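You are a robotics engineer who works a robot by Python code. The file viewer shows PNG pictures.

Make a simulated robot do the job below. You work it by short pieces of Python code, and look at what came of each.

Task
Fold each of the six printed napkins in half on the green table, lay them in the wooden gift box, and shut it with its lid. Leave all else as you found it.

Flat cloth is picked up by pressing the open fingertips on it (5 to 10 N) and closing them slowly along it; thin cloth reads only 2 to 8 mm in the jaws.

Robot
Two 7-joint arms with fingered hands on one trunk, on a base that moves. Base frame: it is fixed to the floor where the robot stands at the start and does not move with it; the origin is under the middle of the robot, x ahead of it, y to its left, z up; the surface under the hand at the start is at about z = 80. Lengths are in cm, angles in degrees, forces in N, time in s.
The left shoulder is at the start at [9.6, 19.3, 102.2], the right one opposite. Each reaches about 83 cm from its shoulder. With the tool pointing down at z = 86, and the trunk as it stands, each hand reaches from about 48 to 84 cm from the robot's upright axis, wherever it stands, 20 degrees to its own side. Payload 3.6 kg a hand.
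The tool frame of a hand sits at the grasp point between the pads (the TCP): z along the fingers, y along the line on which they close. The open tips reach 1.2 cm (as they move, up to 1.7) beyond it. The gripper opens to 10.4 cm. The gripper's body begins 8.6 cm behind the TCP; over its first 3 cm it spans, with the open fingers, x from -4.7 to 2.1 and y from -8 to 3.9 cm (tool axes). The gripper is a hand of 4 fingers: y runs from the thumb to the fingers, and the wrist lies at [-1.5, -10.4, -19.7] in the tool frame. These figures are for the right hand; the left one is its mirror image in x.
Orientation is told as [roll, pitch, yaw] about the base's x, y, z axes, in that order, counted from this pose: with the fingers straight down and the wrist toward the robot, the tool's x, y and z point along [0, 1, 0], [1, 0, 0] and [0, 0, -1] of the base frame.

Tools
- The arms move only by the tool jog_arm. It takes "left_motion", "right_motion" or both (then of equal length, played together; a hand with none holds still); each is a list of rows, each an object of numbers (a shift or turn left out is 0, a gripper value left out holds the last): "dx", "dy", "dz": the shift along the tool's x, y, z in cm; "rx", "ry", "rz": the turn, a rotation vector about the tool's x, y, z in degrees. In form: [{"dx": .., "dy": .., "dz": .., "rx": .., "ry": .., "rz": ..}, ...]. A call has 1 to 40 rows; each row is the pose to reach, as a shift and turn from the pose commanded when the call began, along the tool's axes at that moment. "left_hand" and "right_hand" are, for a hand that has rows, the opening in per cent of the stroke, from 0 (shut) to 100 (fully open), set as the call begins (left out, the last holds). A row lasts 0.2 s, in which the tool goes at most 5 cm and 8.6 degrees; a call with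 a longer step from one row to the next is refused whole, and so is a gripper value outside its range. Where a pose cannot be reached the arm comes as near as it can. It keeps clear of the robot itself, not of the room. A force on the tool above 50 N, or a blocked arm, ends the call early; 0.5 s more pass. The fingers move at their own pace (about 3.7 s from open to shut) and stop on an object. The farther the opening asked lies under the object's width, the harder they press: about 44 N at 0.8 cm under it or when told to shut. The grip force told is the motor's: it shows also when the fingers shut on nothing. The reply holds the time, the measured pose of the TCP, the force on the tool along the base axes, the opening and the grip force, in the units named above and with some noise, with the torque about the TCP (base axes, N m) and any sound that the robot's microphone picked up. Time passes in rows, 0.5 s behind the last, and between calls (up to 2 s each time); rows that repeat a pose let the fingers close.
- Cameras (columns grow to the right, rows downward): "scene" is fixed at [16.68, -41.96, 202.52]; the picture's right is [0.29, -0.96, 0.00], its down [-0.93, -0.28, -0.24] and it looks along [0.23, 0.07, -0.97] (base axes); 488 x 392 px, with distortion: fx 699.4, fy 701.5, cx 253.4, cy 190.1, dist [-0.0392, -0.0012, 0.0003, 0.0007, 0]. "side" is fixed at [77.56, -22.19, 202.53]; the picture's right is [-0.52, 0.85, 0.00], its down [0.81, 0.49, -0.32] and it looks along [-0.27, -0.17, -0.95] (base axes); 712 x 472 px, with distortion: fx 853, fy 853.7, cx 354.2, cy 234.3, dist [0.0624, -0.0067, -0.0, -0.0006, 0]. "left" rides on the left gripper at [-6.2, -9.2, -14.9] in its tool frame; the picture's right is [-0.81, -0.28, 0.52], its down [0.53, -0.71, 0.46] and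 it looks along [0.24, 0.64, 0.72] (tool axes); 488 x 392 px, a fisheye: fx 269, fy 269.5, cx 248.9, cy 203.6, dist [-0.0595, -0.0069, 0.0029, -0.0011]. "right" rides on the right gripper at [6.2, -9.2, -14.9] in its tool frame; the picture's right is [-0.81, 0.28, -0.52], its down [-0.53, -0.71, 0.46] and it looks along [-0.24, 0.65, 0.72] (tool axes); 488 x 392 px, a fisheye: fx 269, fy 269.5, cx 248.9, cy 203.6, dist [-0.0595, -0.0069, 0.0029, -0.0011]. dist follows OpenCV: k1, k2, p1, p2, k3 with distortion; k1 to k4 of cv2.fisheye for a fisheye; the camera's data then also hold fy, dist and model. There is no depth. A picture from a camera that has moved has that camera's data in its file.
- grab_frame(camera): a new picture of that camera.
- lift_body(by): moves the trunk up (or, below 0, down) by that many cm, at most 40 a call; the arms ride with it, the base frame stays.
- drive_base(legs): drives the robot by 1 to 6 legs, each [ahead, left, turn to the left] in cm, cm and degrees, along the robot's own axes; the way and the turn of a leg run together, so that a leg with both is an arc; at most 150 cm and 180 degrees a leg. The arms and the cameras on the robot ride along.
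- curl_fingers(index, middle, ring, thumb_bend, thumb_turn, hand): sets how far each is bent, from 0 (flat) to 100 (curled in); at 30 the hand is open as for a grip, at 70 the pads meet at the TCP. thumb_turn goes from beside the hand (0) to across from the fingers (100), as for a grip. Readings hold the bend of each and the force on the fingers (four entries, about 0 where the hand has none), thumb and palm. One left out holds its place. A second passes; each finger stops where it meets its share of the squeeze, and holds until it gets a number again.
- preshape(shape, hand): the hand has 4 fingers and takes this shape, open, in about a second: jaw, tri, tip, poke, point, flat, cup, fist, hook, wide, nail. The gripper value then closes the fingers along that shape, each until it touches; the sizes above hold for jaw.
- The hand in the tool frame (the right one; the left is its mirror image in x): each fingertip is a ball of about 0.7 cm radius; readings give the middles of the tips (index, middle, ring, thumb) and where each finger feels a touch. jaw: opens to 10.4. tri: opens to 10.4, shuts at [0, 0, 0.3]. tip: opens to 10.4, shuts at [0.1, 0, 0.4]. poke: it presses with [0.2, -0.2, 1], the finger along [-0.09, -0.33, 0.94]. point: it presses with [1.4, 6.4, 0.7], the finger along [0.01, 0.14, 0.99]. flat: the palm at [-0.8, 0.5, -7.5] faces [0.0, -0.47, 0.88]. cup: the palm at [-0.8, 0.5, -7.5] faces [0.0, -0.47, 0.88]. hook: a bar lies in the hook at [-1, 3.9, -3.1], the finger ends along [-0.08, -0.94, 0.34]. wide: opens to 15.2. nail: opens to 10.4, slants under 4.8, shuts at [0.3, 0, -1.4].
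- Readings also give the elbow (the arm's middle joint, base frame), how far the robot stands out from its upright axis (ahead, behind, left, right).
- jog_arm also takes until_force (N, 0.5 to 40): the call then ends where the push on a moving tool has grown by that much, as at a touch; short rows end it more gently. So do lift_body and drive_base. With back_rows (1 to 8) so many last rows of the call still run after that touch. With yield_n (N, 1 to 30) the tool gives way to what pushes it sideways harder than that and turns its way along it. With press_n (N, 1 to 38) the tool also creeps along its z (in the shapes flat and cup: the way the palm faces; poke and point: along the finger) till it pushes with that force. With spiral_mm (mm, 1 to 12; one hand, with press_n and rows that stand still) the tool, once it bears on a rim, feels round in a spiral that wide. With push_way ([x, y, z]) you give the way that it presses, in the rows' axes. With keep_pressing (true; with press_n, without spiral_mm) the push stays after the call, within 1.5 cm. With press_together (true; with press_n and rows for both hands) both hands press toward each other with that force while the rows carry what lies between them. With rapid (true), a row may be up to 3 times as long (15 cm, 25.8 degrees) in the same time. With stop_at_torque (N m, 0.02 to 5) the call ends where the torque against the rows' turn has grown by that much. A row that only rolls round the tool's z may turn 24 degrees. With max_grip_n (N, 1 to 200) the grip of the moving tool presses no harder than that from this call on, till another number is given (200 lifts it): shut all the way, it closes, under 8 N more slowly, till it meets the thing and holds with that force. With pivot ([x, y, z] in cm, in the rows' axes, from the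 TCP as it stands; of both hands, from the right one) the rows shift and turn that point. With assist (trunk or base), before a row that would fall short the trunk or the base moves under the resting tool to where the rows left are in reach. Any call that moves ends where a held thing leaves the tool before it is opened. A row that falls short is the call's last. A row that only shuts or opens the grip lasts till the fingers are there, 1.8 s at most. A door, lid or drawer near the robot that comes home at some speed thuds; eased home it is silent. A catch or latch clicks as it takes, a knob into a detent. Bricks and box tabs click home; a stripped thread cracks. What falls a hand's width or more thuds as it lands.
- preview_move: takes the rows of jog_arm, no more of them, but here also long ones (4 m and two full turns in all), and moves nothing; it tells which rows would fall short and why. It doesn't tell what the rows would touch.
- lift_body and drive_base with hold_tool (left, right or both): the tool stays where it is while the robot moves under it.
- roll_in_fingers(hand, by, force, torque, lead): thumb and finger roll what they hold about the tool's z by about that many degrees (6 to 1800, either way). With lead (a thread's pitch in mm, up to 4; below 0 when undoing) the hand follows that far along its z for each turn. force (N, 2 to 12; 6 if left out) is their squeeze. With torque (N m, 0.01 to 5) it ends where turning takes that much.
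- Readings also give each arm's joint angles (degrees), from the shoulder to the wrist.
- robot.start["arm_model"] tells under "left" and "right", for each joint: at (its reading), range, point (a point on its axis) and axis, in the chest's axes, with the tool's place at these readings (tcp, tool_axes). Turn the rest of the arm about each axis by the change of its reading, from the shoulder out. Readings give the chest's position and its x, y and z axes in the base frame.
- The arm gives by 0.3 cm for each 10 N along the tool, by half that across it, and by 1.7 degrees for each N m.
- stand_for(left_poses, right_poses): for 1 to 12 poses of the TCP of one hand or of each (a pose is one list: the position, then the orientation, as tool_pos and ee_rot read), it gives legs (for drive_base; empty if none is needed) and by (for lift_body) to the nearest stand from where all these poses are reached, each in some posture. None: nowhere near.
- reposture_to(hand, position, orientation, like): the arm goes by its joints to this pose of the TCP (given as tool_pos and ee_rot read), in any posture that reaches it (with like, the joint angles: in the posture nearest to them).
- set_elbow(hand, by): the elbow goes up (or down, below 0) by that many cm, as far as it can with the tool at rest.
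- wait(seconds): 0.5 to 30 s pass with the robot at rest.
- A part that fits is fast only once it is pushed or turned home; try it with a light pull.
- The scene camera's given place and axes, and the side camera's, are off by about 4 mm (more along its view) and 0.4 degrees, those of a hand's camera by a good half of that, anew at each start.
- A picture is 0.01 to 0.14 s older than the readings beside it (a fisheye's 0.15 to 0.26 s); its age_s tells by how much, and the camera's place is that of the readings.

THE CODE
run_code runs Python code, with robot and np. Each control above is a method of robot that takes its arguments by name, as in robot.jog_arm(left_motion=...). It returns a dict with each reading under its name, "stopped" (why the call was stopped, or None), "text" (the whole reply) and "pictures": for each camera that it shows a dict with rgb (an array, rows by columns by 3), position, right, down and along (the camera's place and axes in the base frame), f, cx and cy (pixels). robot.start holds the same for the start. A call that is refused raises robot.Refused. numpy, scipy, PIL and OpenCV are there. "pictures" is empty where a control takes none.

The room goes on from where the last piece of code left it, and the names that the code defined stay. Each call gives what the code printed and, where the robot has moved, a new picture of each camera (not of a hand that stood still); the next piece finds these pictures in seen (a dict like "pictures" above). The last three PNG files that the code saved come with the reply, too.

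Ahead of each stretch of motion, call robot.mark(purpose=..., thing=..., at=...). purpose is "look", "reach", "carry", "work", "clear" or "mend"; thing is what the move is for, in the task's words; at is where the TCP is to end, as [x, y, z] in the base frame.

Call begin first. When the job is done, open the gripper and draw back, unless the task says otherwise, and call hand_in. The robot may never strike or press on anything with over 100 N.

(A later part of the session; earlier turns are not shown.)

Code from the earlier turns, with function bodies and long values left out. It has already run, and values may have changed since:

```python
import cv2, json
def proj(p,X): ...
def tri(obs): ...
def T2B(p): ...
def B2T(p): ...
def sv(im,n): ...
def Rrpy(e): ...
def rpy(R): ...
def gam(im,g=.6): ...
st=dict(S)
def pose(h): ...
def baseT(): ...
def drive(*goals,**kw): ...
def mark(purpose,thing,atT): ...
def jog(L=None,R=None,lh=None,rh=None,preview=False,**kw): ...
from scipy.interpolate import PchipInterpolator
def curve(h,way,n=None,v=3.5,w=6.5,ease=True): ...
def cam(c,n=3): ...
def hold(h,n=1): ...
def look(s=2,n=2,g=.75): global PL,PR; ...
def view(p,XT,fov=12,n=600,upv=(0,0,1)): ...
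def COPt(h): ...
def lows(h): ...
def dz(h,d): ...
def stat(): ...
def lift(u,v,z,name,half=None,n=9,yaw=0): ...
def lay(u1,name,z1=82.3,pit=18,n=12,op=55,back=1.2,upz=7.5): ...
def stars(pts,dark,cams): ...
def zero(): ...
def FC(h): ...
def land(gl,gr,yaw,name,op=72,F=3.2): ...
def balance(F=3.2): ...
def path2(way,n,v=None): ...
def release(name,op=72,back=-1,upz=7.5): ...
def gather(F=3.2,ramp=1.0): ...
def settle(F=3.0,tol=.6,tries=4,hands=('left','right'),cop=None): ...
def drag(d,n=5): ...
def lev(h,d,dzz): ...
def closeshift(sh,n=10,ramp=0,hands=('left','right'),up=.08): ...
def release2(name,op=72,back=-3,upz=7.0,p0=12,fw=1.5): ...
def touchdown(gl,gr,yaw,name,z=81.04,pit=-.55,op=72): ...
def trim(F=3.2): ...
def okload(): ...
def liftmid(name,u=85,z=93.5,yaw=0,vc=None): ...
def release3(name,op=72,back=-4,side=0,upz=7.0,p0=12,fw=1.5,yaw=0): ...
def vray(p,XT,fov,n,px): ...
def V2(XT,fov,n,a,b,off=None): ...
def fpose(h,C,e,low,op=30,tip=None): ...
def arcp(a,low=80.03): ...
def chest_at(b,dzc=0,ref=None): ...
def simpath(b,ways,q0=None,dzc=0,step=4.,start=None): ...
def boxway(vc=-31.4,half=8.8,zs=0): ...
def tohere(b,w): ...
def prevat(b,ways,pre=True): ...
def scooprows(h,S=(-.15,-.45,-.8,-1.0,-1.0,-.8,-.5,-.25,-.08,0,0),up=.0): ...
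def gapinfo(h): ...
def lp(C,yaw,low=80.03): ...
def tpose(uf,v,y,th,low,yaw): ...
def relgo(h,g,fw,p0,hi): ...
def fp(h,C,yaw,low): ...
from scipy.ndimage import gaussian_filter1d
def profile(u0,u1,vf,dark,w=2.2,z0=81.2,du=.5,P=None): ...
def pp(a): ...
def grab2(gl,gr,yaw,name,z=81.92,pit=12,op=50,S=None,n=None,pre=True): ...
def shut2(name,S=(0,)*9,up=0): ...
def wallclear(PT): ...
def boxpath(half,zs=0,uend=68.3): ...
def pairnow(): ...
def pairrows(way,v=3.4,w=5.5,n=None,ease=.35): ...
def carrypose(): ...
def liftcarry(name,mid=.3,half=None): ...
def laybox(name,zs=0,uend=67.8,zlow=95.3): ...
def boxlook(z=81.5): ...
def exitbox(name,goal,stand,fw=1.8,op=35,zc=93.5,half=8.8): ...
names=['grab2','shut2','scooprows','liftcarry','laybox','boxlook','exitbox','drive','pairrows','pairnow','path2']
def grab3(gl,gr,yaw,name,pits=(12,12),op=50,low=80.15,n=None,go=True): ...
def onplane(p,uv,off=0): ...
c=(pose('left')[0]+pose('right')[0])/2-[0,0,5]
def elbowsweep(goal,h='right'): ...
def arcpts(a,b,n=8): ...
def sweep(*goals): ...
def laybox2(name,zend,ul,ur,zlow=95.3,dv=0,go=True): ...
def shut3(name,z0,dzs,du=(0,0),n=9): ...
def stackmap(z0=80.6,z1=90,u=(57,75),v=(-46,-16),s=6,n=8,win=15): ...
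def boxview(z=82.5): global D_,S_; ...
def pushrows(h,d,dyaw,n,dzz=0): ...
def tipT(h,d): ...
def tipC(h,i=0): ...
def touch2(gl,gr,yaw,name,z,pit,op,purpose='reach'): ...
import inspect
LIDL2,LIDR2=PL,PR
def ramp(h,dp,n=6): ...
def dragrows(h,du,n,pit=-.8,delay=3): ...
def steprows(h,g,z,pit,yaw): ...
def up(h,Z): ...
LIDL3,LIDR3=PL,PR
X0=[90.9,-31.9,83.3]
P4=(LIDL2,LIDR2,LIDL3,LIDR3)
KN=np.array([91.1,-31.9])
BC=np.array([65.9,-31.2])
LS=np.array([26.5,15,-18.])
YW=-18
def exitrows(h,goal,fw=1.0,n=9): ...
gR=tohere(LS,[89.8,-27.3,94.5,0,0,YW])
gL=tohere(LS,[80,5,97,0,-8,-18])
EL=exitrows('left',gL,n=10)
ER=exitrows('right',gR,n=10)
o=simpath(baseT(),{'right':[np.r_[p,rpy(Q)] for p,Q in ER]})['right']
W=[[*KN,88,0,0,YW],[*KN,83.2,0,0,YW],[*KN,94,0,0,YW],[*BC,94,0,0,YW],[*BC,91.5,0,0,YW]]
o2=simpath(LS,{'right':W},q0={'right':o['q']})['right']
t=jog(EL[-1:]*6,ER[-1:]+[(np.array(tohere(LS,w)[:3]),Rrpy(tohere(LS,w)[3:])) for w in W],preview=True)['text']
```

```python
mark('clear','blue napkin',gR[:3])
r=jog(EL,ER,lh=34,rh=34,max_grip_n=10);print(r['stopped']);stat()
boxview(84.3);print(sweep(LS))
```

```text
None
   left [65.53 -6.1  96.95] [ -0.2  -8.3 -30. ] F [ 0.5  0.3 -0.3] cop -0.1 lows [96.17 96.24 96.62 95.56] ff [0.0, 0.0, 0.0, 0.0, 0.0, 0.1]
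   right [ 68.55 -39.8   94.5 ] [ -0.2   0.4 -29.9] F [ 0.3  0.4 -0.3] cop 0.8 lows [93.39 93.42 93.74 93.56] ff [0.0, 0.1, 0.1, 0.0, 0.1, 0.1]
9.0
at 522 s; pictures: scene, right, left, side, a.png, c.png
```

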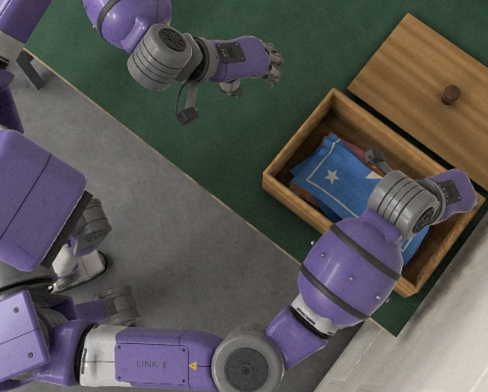

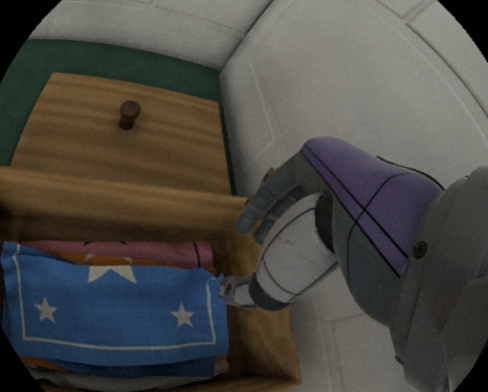

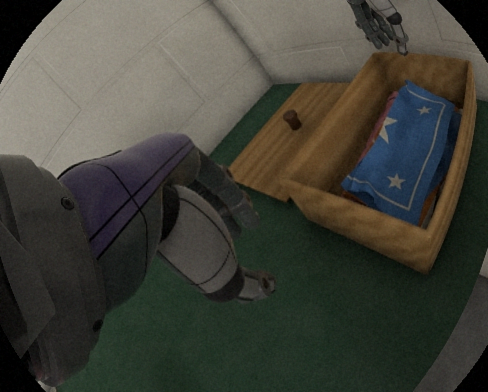

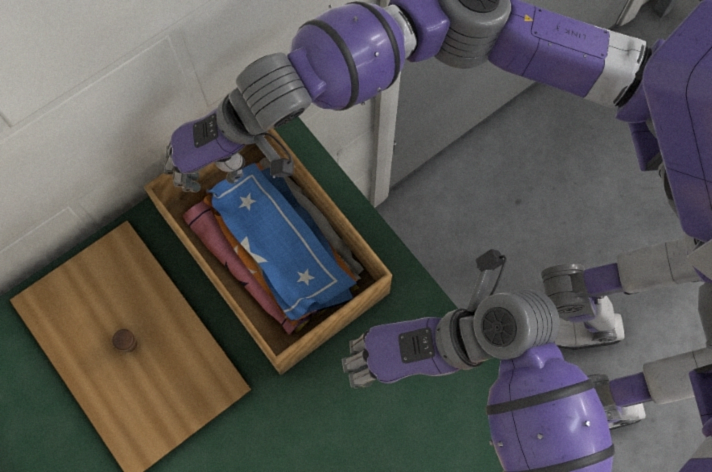

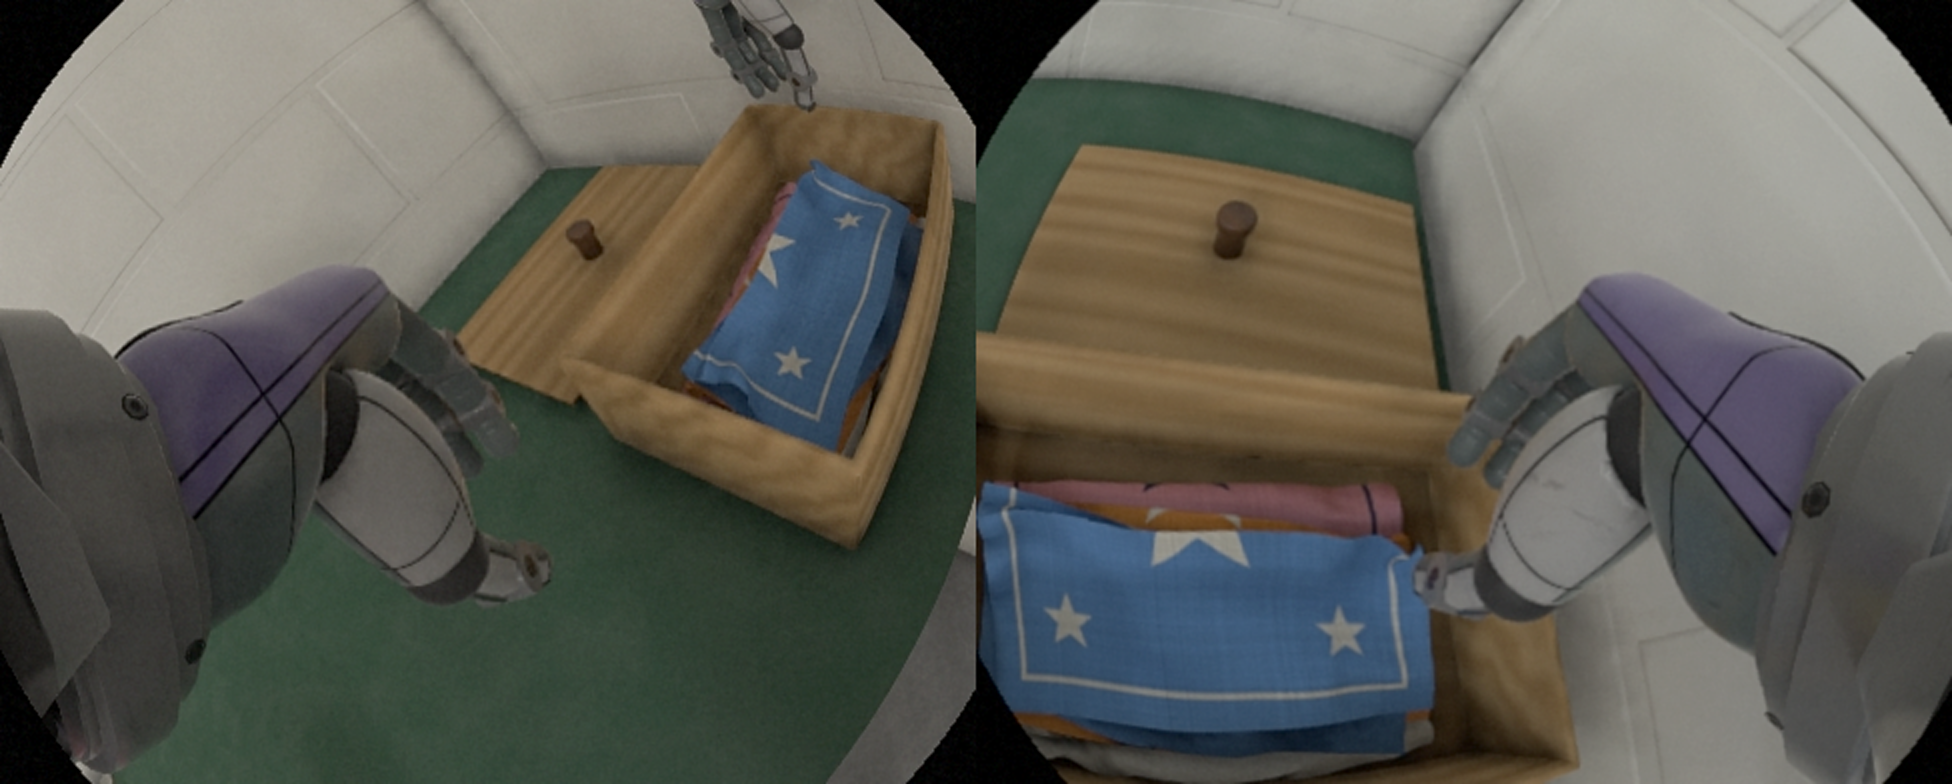

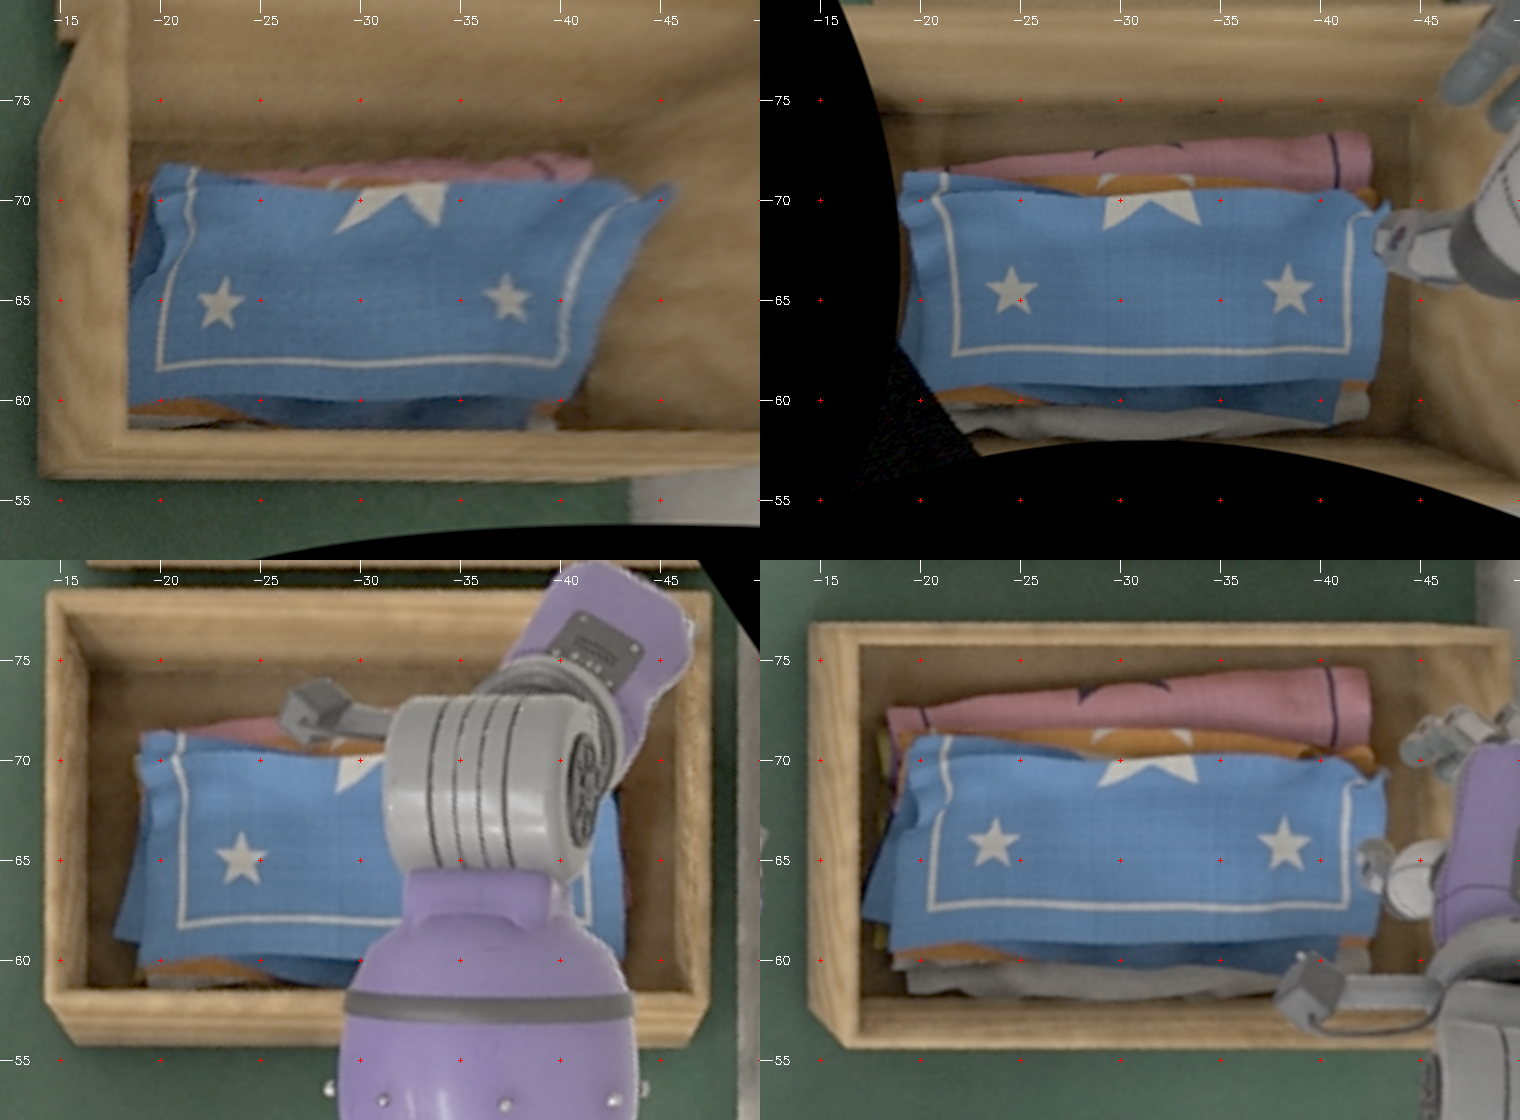

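```python
SC1=cam('scene',10);SD1=cam('side',10);look(n=6);BL1,BR1=PL,PR
mark('reach','lid',[*KN,83.2])
r=drive(LS);print(r['stopped'],baseT());stat();look(n=6)
SC2=cam('scene',10);SD2=cam('side',10)
sv(gam(np.hstack([view(PL,[91.1,-31.9,83],10,480),view(PR,[91.1,-31.9,83],10,480)]),.6),'c.png')
print(B2T(np.array(st['right_elbow'])))
```

```text
None [ 26.69  14.57 -18.5 ]
   left [80.02  4.65 96.96] [ -0.2  -8.2 -18.3] F [ 0.4 -0.2 -0.3] cop -1.4 lows [96.18 96.24 96.63 95.57] ff [0.0, 0.0, 0.0, 0.1, 0.0, 0.0]
   right [ 89.78 -27.74  94.53] [ -0.1   0.3 -18.2] F [-0.   0.3 -0.1] cop 0.7 lows [93.43 93.45 93.77 93.58] ff [0.1, 0.0, 0.0, 0.0, 0.0, 0.0]
[ 51.83 -28.41 106.3 ]
at 523 s; pictures: scene, right, left, side, a.png, c.png
```

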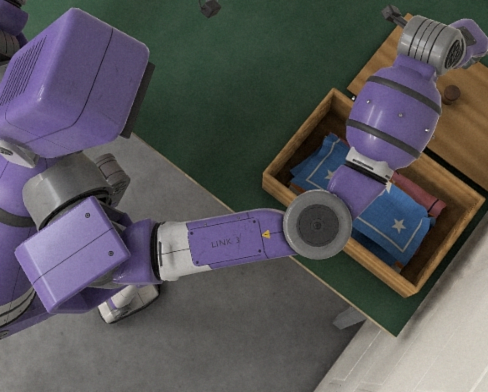

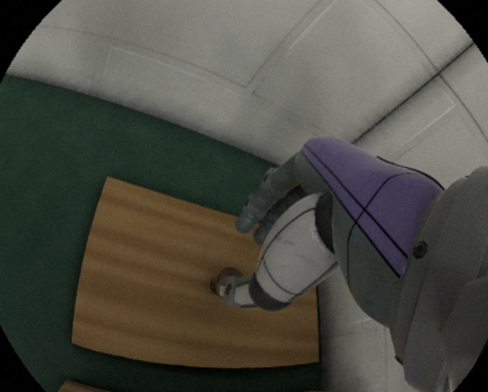

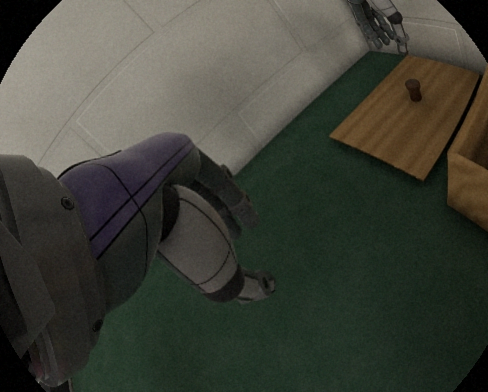

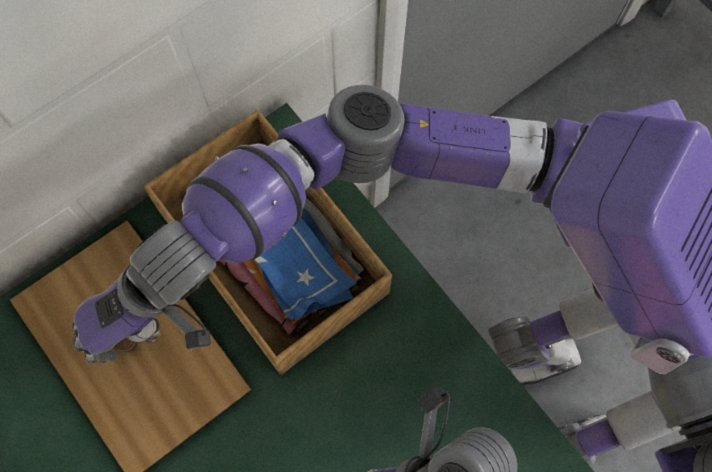

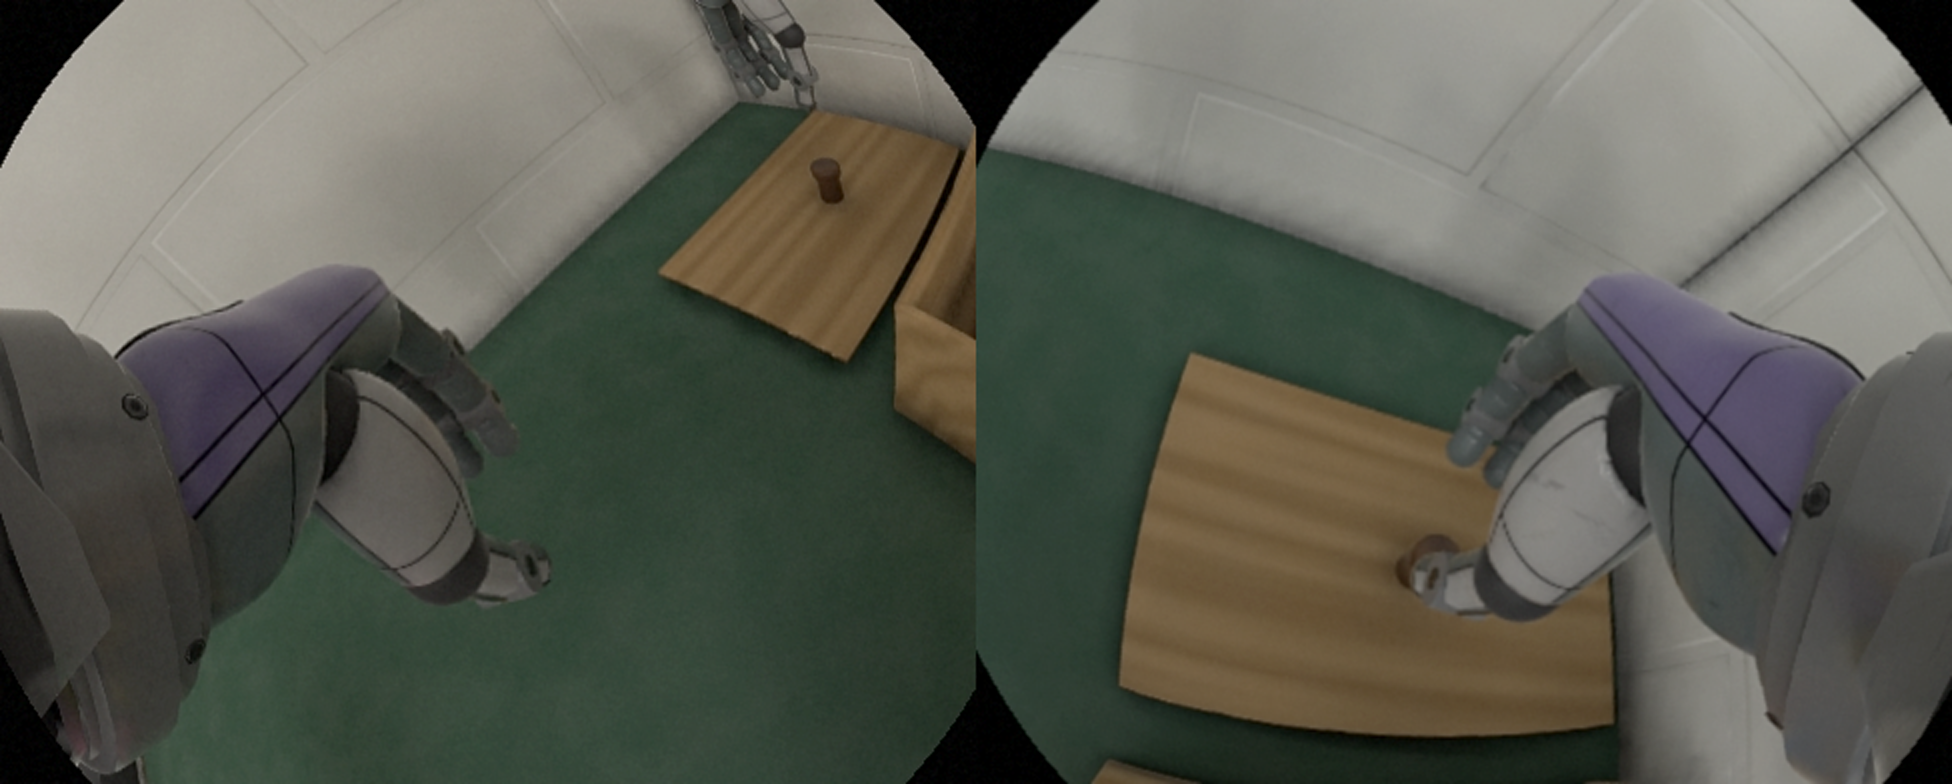

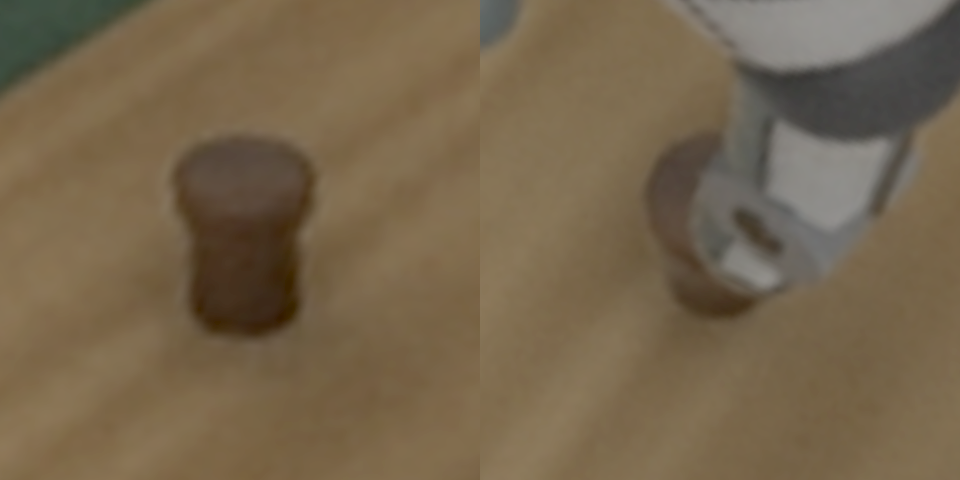

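```python
def edge(p,side,z,c,span,w=1.3,minc=14):
    """side: 'far','near','left','right'; c nominal coordinate; span along the edge. returns pts (t,coord)"""
    ax=0 if side in('far','near') else 1;sg=1 if side in('far','left') else -1
    s=np.arange(-w,w,.04);out=[]
    for t in np.arange(span[0],span[1],.5):
        X=np.zeros((len(s),3));X[:,ax]=c+sg*s;X[:,1-ax]=t;X[:,2]=z
        uv=proj(p,T2B(X)).astype(np.float32);H,W=p['rgb'].shape[:2]
        if uv.min()<2 or uv[:,0].max()>W-3 or uv[:,1].max()>H-3: continue
        im=cv2.remap(p['rgb'],uv[None,:,0],uv[None,:,1],cv2.INTER_CUBIC)[0].astype(float)
        g=im[:,0]-im[:,1];i=gaussian_filter1d(g,3,order=1).argmin()
        if i<12 or i>len(s)-13: continue
        a,b=im[i-12:i-8].mean(0),im[i+9:i+13].mean(0)
        if (a[0]-a[1])-(b[0]-b[1])<minc or a[0]-a[2]<20 or b[2]>b[1]+8: continue
        d=a-b;f=(im[i-9:i+10]-b)@d/(d@d);out.append((t,c+sg*(s[i-9]-.02+np.clip(f,-.2,1.2).sum()*.04)))
    return np.array(out)
def efit(P,t0):
    if len(P)<6: return None
    k=np.abs(P[:,1]-np.median(P[:,1]))<.45
    for _ in range(4):
        if k.sum()<5: return None
        m=np.polyfit(P[k,0]-t0,P[k,1],1);e=P[:,1]-np.polyval(m,P[:,0]-t0);k=np.abs(e)<max(.05,2.2*e[k].std())
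    return m[1],np.degrees(m[0]),k.sum(),P[k,0].min(),P[k,0].max(),e[k].std()
def rect(p,c,zt,zb,name='',sides=('far','near','left','right'),hs=(10,16)):
    C=B2T(p['position']);s=name+': ';o={}
    for side in sides:
        ax=0 if side in('far','near') else 1;sg=1 if side in('far','left') else -1;e=c[ax]+sg*hs[ax]
        z=zb if sg*(C[ax]-e)>0 else zt
        f=efit(edge(p,side,z,e,(c[1-ax]-hs[1-ax]+1.5,c[1-ax]+hs[1-ax]-1.4)),c[1-ax])
        if f: o[side]=f;s+='%s%s %.2f yaw %.2f n%d sd%.2f| '%(side,'T' if z==zt else 'B',f[0],-f[1] if ax==0 else f[1],f[2],f[5])
    print(s);return o
print('LID')
for n,p in(('SC1',SC1),('SD1',SD1),('BR1',BR1),('PR',PR),('PL',PL),('L2',LIDL2),('R2',LIDR2)): rect(p,(91.1,-31.9),81.2,80.8,n)
print('BOX')
for n,p in(('SC1',SC1),('SC2',SC2),('SD1',SD1),('SD2',SD2),('BL1',BL1),('PL',PL),('PR',PR)): rect(p,(66.4,-31.2),89.4,80,n)
```

```text
LID
SC1: farT 100.92 yaw -0.06 n31 sd0.01| nearB 81.18 yaw -0.09 n48 sd0.02| leftT -15.87 yaw 0.05 n35 sd0.02| 
SD1: farT 101.30 yaw 0.09 n56 sd0.01| nearB 81.30 yaw 0.11 n59 sd0.01| leftB -15.94 yaw 0.16 n30 sd0.01| rightT -47.92 yaw 0.18 n35 sd0.01| 
BR1: farT 101.14 yaw 0.34 n56 sd0.02| leftT -16.12 yaw 0.12 n35 sd0.01| rightT -48.03 yaw 0.23 n35 sd0.02| 
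PR: farT 101.27 yaw 0.20 n34 sd0.01| nearT 81.19 yaw 0.08 n59 sd0.02| leftT -16.03 yaw 0.17 n35 sd0.01| rightT -48.11 yaw 0.36 n19 sd0.02| 
PL: farT 101.13 yaw 0.12 n54 sd0.02| nearB 81.24 yaw 0.01 n56 sd0.01| leftB -16.22 yaw -0.24 n32 sd0.02| 
L2: farT 101.02 yaw 0.01 n58 sd0.02| nearB 81.26 yaw 0.07 n41 sd0.02| leftB -16.06 yaw 0.10 n33 sd0.02| rightT -47.80 yaw 0.23 n15 sd0.05| 
R2: farT 101.19 yaw 0.41 n53 sd0.02| nearB 81.40 yaw 0.36 n29 sd0.03| leftB -16.00 yaw 0.25 n35 sd0.01| rightT -48.02 yaw 1.96 n8 sd0.04| 
BOX
SC1: farT 76.40 yaw -0.19 n47 sd0.02| nearB 56.67 yaw -0.41 n28 sd0.02| leftT -15.04 yaw -0.27 n35 sd0.02| rightT -46.80 yaw -0.20 n32 sd0.02| 
SC2: farT 76.40 yaw -0.15 n27 sd0.02| nearB 56.65 yaw -0.41 n33 sd0.02| leftT -15.03 yaw -0.20 n33 sd0.02| rightT -46.81 yaw -0.25 n32 sd0.02| 
SD1: farB 76.77 yaw -0.22 n58 sd0.02| nearT 56.63 yaw -0.02 n54 sd0.02| leftB -15.23 yaw -0.12 n35 sd0.02| 
SD2: farB 76.77 yaw -0.16 n35 sd0.02| nearT 56.61 yaw -0.11 n36 sd0.02| leftB -15.22 yaw -0.13 n35 sd0.02| rightT -47.08 yaw 0.19 n35 sd0.04| 
BL1: farT 76.42 yaw -0.10 n10 sd0.03| nearB 56.63 yaw -0.50 n56 sd0.02| leftB -15.32 yaw -0.17 n34 sd0.03| 
PL: farT 76.46 yaw -0.39 n24 sd0.02| leftB -15.39 yaw -0.33 n9 sd0.02| 
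PR:
at 523 s; pictures: none, as the robot has not moved
```

```python
GK=np.array([91.24,-31.85,83.35]);YW=-18.2
R=curve('right',[[91.1,-31.4,88.3,0,0,YW],[*GK,0,0,YW]],v=2.4)
print(len(R),[p.round(1).tolist() for p,Q in R]);print(jog(None,R,preview=True)['text'][:100])
zero();mark('reach','lid',GK)
r=jog(None,R,rh=48);print(r['stopped']);stat();look(n=3)
sv(gam(np.hstack([view(PL,[91.2,-32,83],10,480),view(PR,[91.2,-32,83],10,480)]),.6),'c.png')
```

```text
8 [[90.1, -28.5, 93.7], [90.4, -29.4, 92.6], [90.7, -30.4, 91.1], [91.0, -31.1, 89.4], [91.1, -31.5, 87.6], [91.2, -31.7, 85.9], [91.2, -31.8, 84.5], [91.2, -31.9, 83.4]]
every row is in reach
right fingertips at the last pose, as now bent (base frame): [[76.1, -63.5, 82
None
   left [80.08  4.66 96.94] [ -0.2  -8.2 -18.3] F [ 0.2  0.1 -0.5] cop 1.7 lows [96.16 96.22 96.61 95.55] ff [0.0, 0.0, 0.1, 0.1, 0.0, 0.1]
   right [ 91.29 -31.88  83.37] [ -0.2   0.3 -18.2] F [0.  0.4 0. ] cop 0.7 lows [82.3  82.21 82.62 82.3 ] ff [0.0, 0.0, 0.0, 0.0, 0.1, 0.1]
at 525 s; pictures: scene, right, side, a.png, c.png
```

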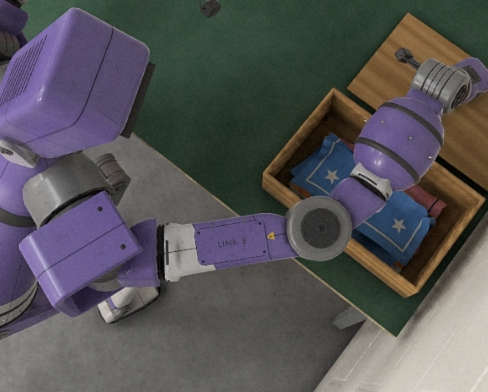

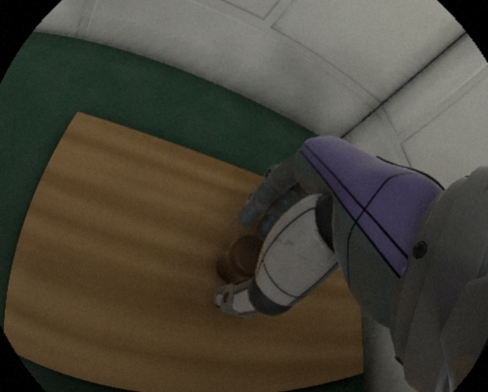

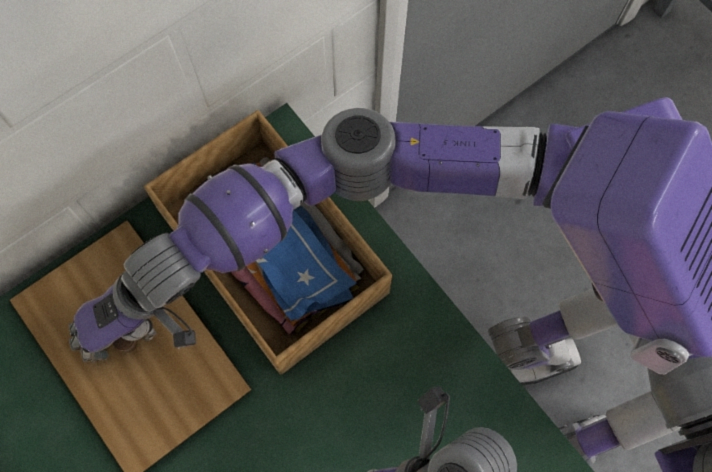

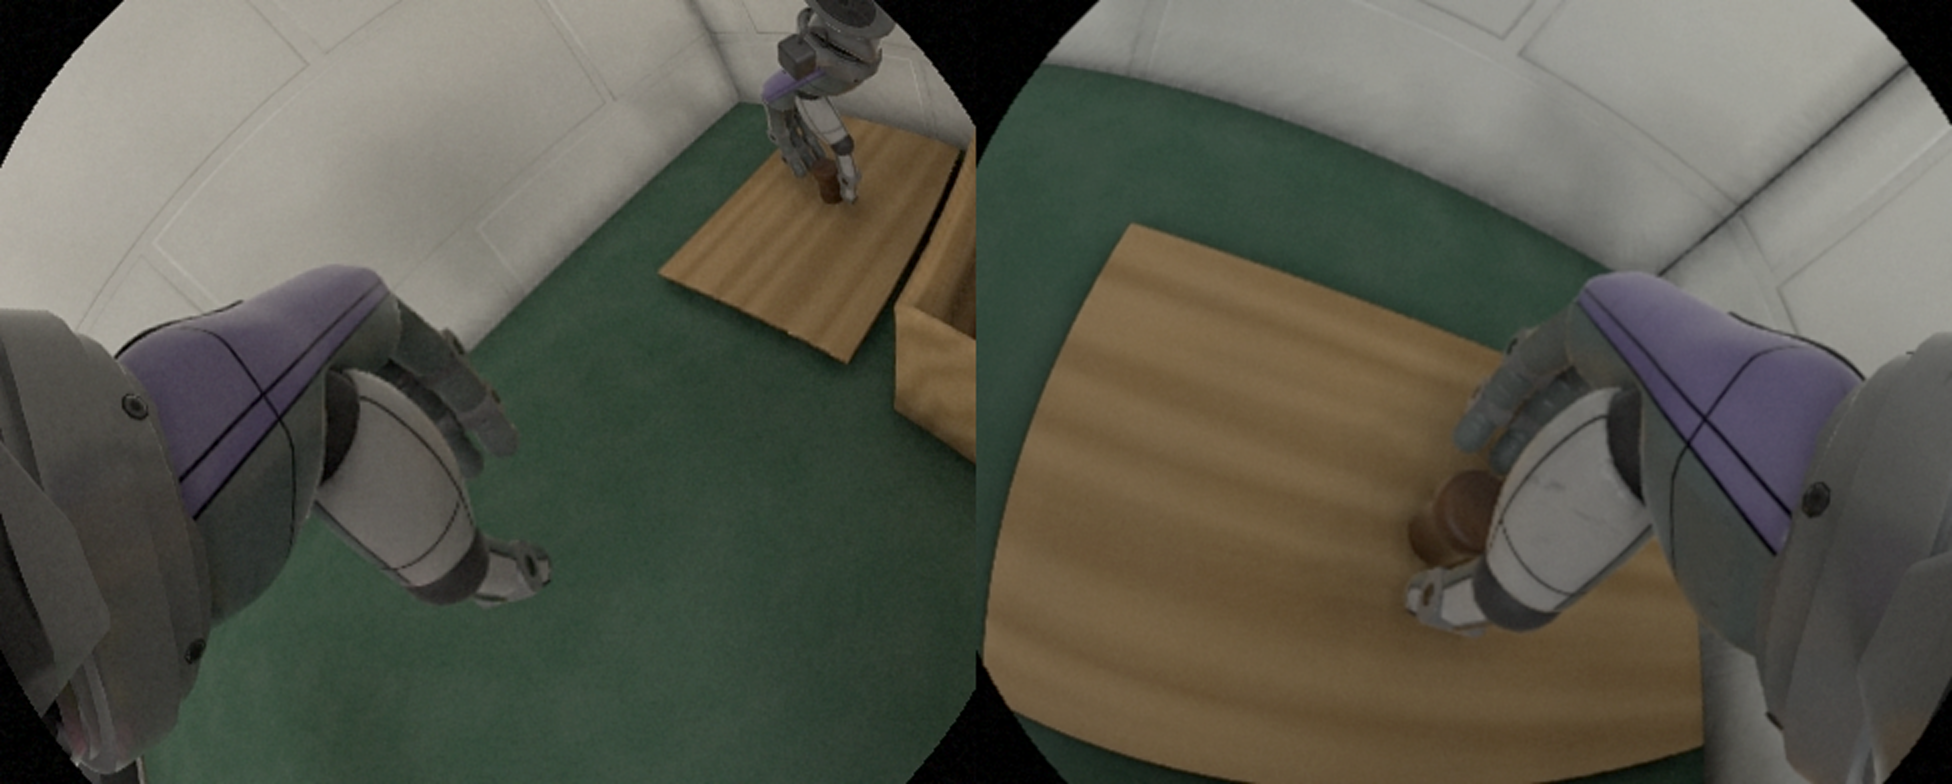

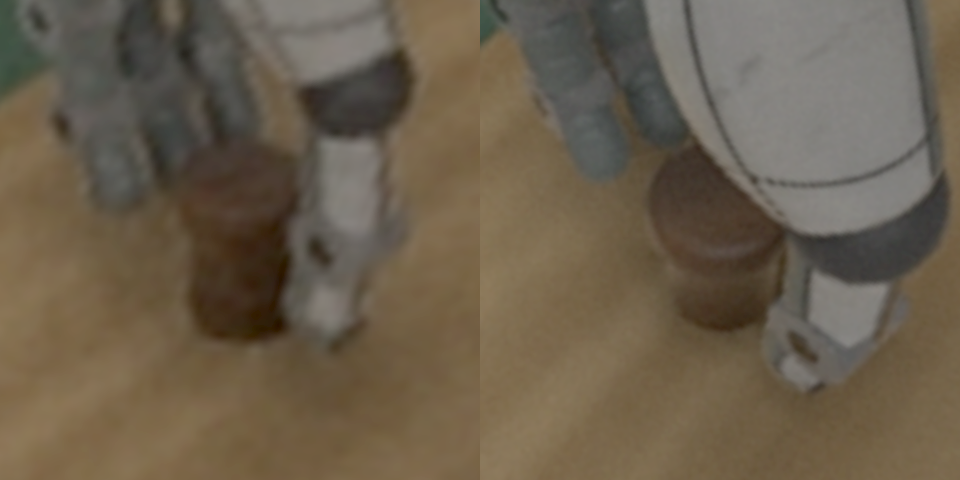

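```python
mark('work','lid',GK)
r=jog(None,hold('right',1),rh=0,max_grip_n=25);print(r['stopped']);stat();print(gapinfo('right'));print(r['text'][:1500])
look(n=5);SC3=cam('scene',6);SD3=cam('side',6)
for n,p in(('SC',SC3),('SD',SD3),('PR',PR),('PL',PL)): rect(p,(91.1,-31.9),81.2,80.8,n)
sv(gam(np.hstack([view(PL,[91.2,-32,83],10,480),view(PR,[91.2,-32,83],10,480)]),.6),'c.png')
```

```text
None
   left [80.08  4.66 96.94] [ -0.2  -8.2 -18.3] F [ 0.5  0.1 -0.2] cop -0.8 lows [96.16 96.22 96.61 95.55] ff [0.1, 0.0, 0.0, 0.0, 0.1, 0.0]
   right [ 91.31 -31.84  83.28] [ -0.2   0.  -18.2] F [-0.4  0.4 -0.1] cop 7.6 lows [82.15 82.21 82.58 82.43] ff [10.4, 6.7, 0.0, 0.0, 15.5, 0.1]
([3.11, 3.24], -1.81, 1.68, 17.7)
clock: 527.6
left_tool_pos: [76.43, -24.35, 96.94]
left_ee_rot: [-0.2, -8.2, -39.3]
left_contact_force: [0.5, -0.1, -0.2]
left_mean force: [0.37, -0.17, -0.41]
left_ft_torque: [-0.01, 0.03, -0.03]
left_opening: 3.57
left_gripper_force: 0.0
left_shape: jaw
left_bend: [56.0, 56.0, 56.0, 56.0, 100.0]
left_finger forces: [0.1, 0.0, 0.0, 0.0, 0.1, 0.0]
left_fingertips: [[-0.62, 2.46, 0.44], [1.16, 2.47, 0.37], [2.74, 2.52, -0.02], [0.02, -2.55, 0.33]]
left_joint angles: [144.5, 38.8, -84.6, 119.6, 65.6, -89.9, 79.9]
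left_elbow: [80.0, 10.7, 110.3]
right_tool_pos: [73.83, -62.45, 83.28]
right_ee_rot: [-0.2, 0.0, -39.2]
right_contact_force: [-0.2, 0.5, -0.1]
right_mean force: [0.08, 0.45, 0.01]
right_ft_torque: [-0.13, -0.09, -0.02]
right_opening: 1.68
right_gripper_force: 17.7
right_shape: jaw
right_bend: [66.0, 66.0, 69.0, 60.0, 100.0]
right_finger forces: [10.4, 6.7, 0.0, 0.0, 15.5, 0.1]
right_fingertips: [[0.63, 1.22, 0.43], [-1.13, 1.23, 0.37], [-2.71, 0.82, 0.01], [-0.03, -1.81, 0.15]]
right_touch: [[0.45, 0.88, 0.39], [-0.86, 0.91, 0.49], -, [0.06, -1.46, -0.31]]
right_joint angles: [122.4, 31.5, -77.6, 53.3, 66.6, -61.4, 23.8]
right_elbow: [38.5, -45.2, 100.6]
right joints allow a turn about the tool's z of: [60.0, -30.0]
trunk travel left (down, up): [-24.9, 28.7]
robot x, y, heading: [30.17, 4.03, -39.4]
stands out: [81.0, 29.0, 43.0, 40.0]
chest position: [36.45, -0.83, 103.33]
chest axes: [[0.62, -0.5064, -0.5993], [0.6327, 0.7744, 0.0], [0.4641, -0.3792, 0.8005]]
SC: farT 100.98 yaw -0.16 n27 sd0.01| nearB 81.26 yaw -0.05 n30 sd0.02| leftT -15.93 yaw -0.02 n35 sd0.02| 
SD: farT 101.37 yaw 0.13 n56 sd0.01| nearB 81.37 yaw 0.16 n38 sd0.01| leftB -16.00 yaw 0.11 n30 sd0.01| rightT -47.98 yaw 0.18 n35 sd0.01| 
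PR: farT 101.35 yaw 0.36 n36 sd0.01| nearT 81.31 yaw -0.01 n8 sd0.01| leftT -16.11 yaw 0.15 n22 sd0.01| 
PL: farT 101.16 yaw 0.03 n39 sd0.02| nearB 81.40 yaw -0.06 n56 sd0.02| leftB -16.22 yaw -0.06 n35 sd0.02|
at 528 s; pictures: scene, right, side, a.png, c.png
```

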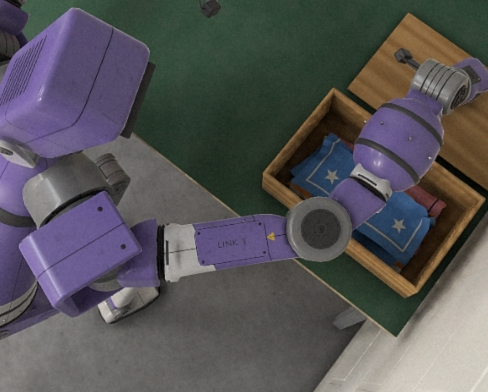

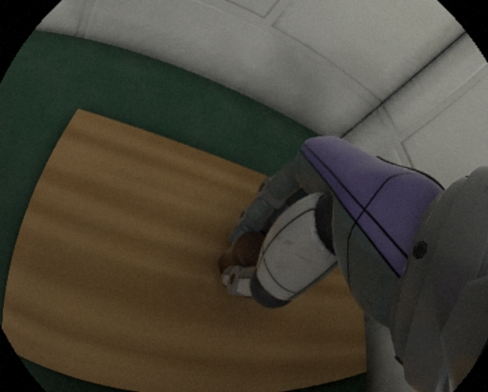

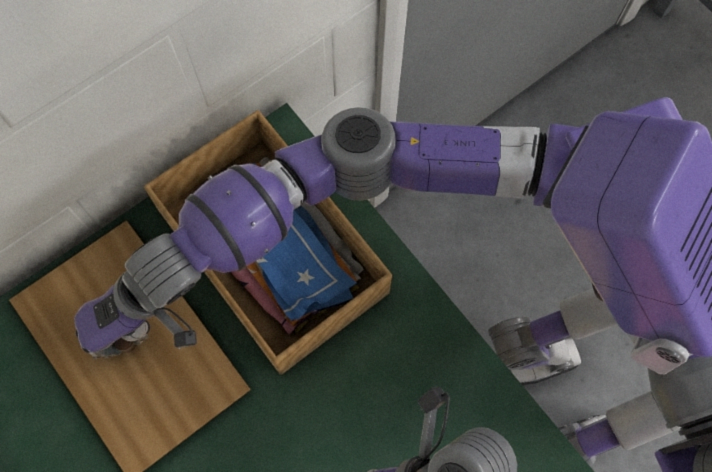

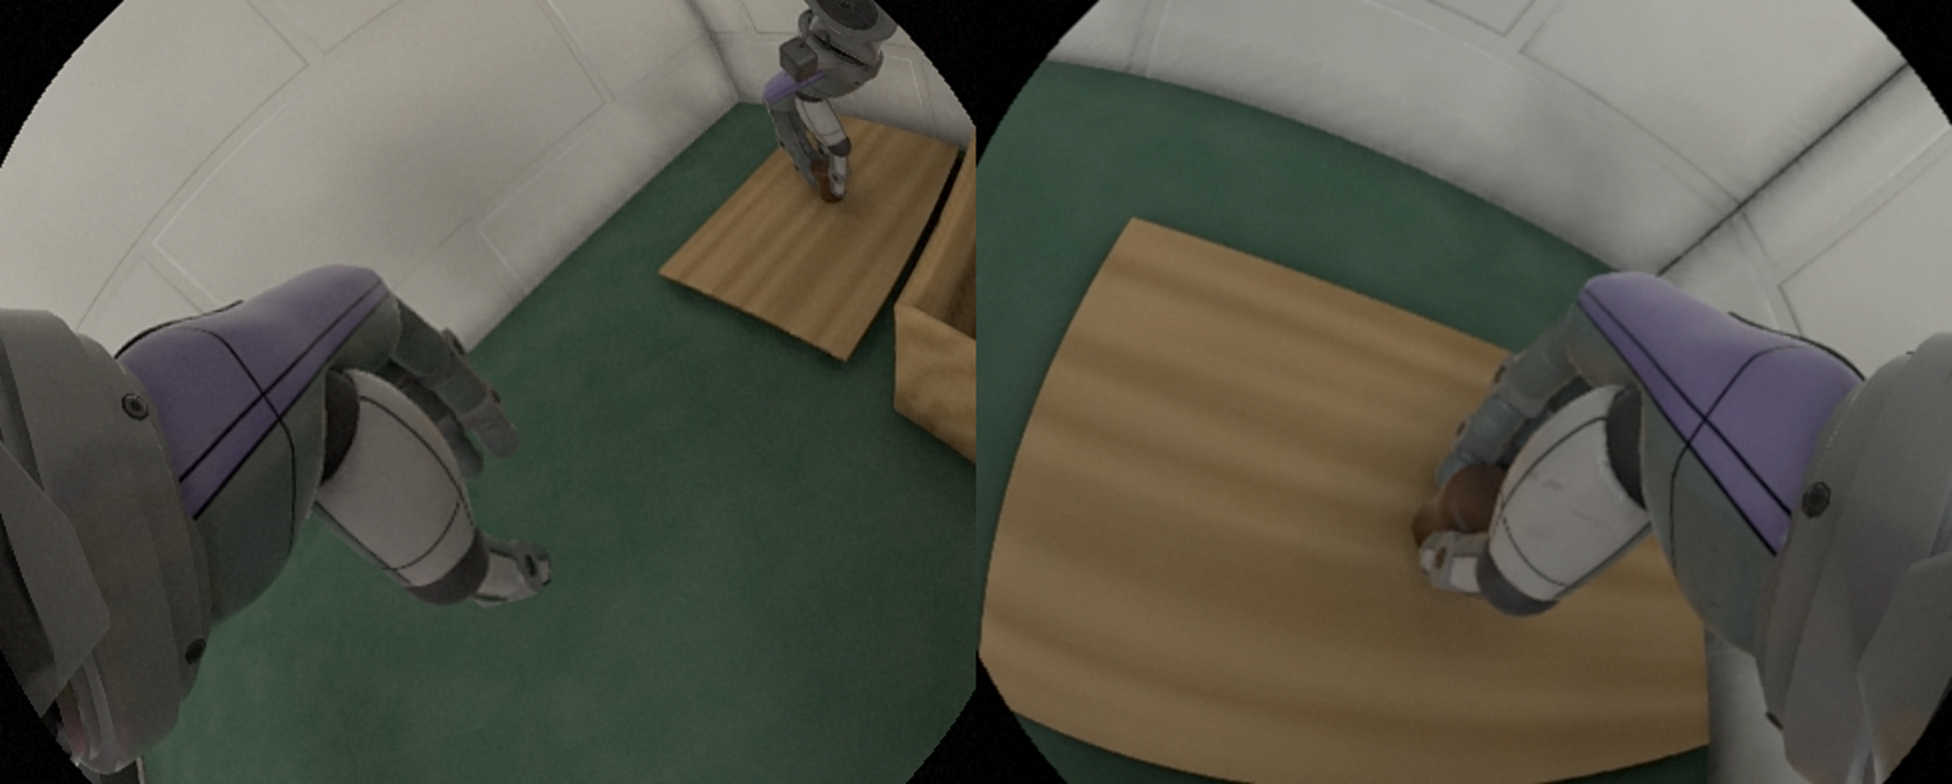

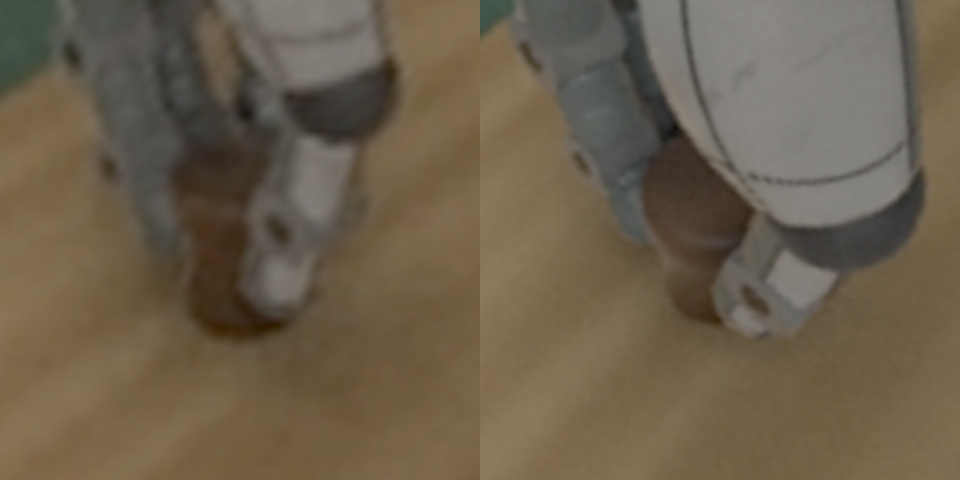

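```python
P0,R0=pose('right');PRg=PR
mark('carry','lid',[66.6,-31.0,92])
R=[(P0+[du,dv,z],R0) for du,dv,z in[(0,0,.5),(0,.05,1.6),(0,.15,3.4),(0,.3,5.6),(-.2,.45,7.8),(-.6,.6,9.6),(-1.3,.7,10.7),(-2,.75,11.2)]]
r=jog(None,R);print(r['stopped']);stat();print(gapinfo('right'),st['right_ft_torque'],st['right_touch'])
look(n=5);SC3=cam('scene',6);SD3=cam('side',6)
p,Q=pose('right');c=(p[0]-.03,p[1]-.2);zt=81.2+p[2]-P0[2];print(c,zt)
for n,p in(('SC',SC3),('SD',SD3),('PR',PR),('PL',PL)): rect(p,c,zt,zt-.4,n)
sv(gam(view(PL,[c[0],c[1],zt],40,900),.7),'c.png')
```

```text
Traceback (most recent call last):
  File "code221", line 4, in <module>
    r=jog(None,R);print(r['stopped']);stat();print(gapinfo('right'),st['right_ft_torque'],st['right_touch'])
  File "code6", line 38, in jog
    return upd(robot.jog_arm(**kw))
               ~~~~~~~~~~~~~^^^^^^
Refused: row 1 steps farther than a row can; nothing moved
at 528 s; pictures: scene, side
```

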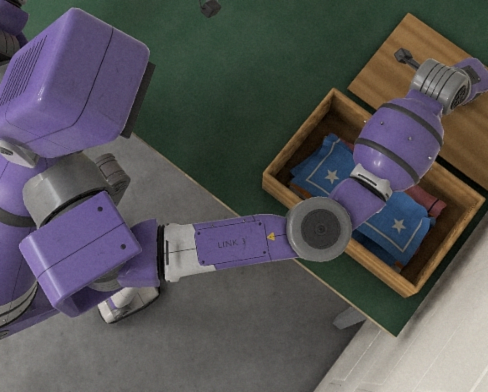

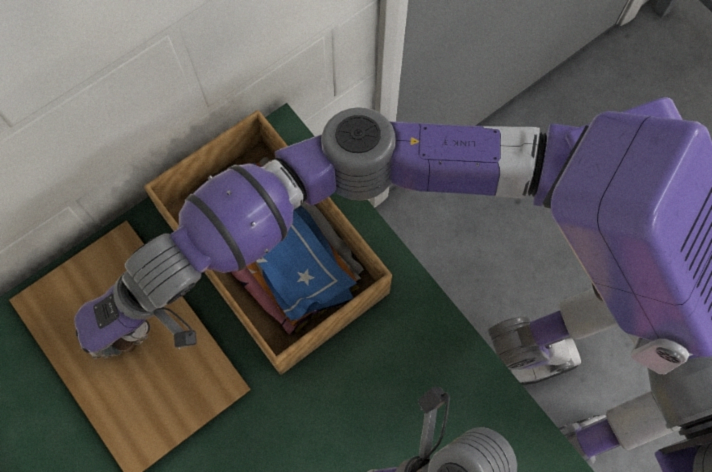

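```python
import types
for n,f in list(globals().items()):
    if isinstance(f,types.FunctionType) and f.__globals__ is globals():
        def names(c): return set(c.co_names).union(*[names(k) for k in c.co_consts if isinstance(k,types.CodeType)])
        u=names(f.__code__)&{'R0','P0','X0','KN','BC','YW','LS','GK','EL','ER','S','W','R','L','P4','gR','gL','up','edge','rect','ramp','SC','SD'}
        if u: print(n,u)
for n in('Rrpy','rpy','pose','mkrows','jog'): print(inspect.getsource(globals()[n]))
```

```text
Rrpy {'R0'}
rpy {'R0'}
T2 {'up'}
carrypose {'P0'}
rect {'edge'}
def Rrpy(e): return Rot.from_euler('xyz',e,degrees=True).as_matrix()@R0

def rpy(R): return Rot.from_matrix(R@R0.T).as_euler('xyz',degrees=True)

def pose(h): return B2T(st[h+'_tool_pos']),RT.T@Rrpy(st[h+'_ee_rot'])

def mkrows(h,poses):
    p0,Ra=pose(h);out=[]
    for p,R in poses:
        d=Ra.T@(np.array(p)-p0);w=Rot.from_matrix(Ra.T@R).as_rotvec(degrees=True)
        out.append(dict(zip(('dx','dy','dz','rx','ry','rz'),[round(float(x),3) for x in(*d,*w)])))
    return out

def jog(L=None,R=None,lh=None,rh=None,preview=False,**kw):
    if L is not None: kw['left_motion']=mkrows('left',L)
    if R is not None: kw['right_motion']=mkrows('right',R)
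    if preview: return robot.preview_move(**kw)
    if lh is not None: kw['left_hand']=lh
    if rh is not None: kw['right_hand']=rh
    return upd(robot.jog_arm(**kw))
at 528 s; pictures: none, as the robot has not moved
```

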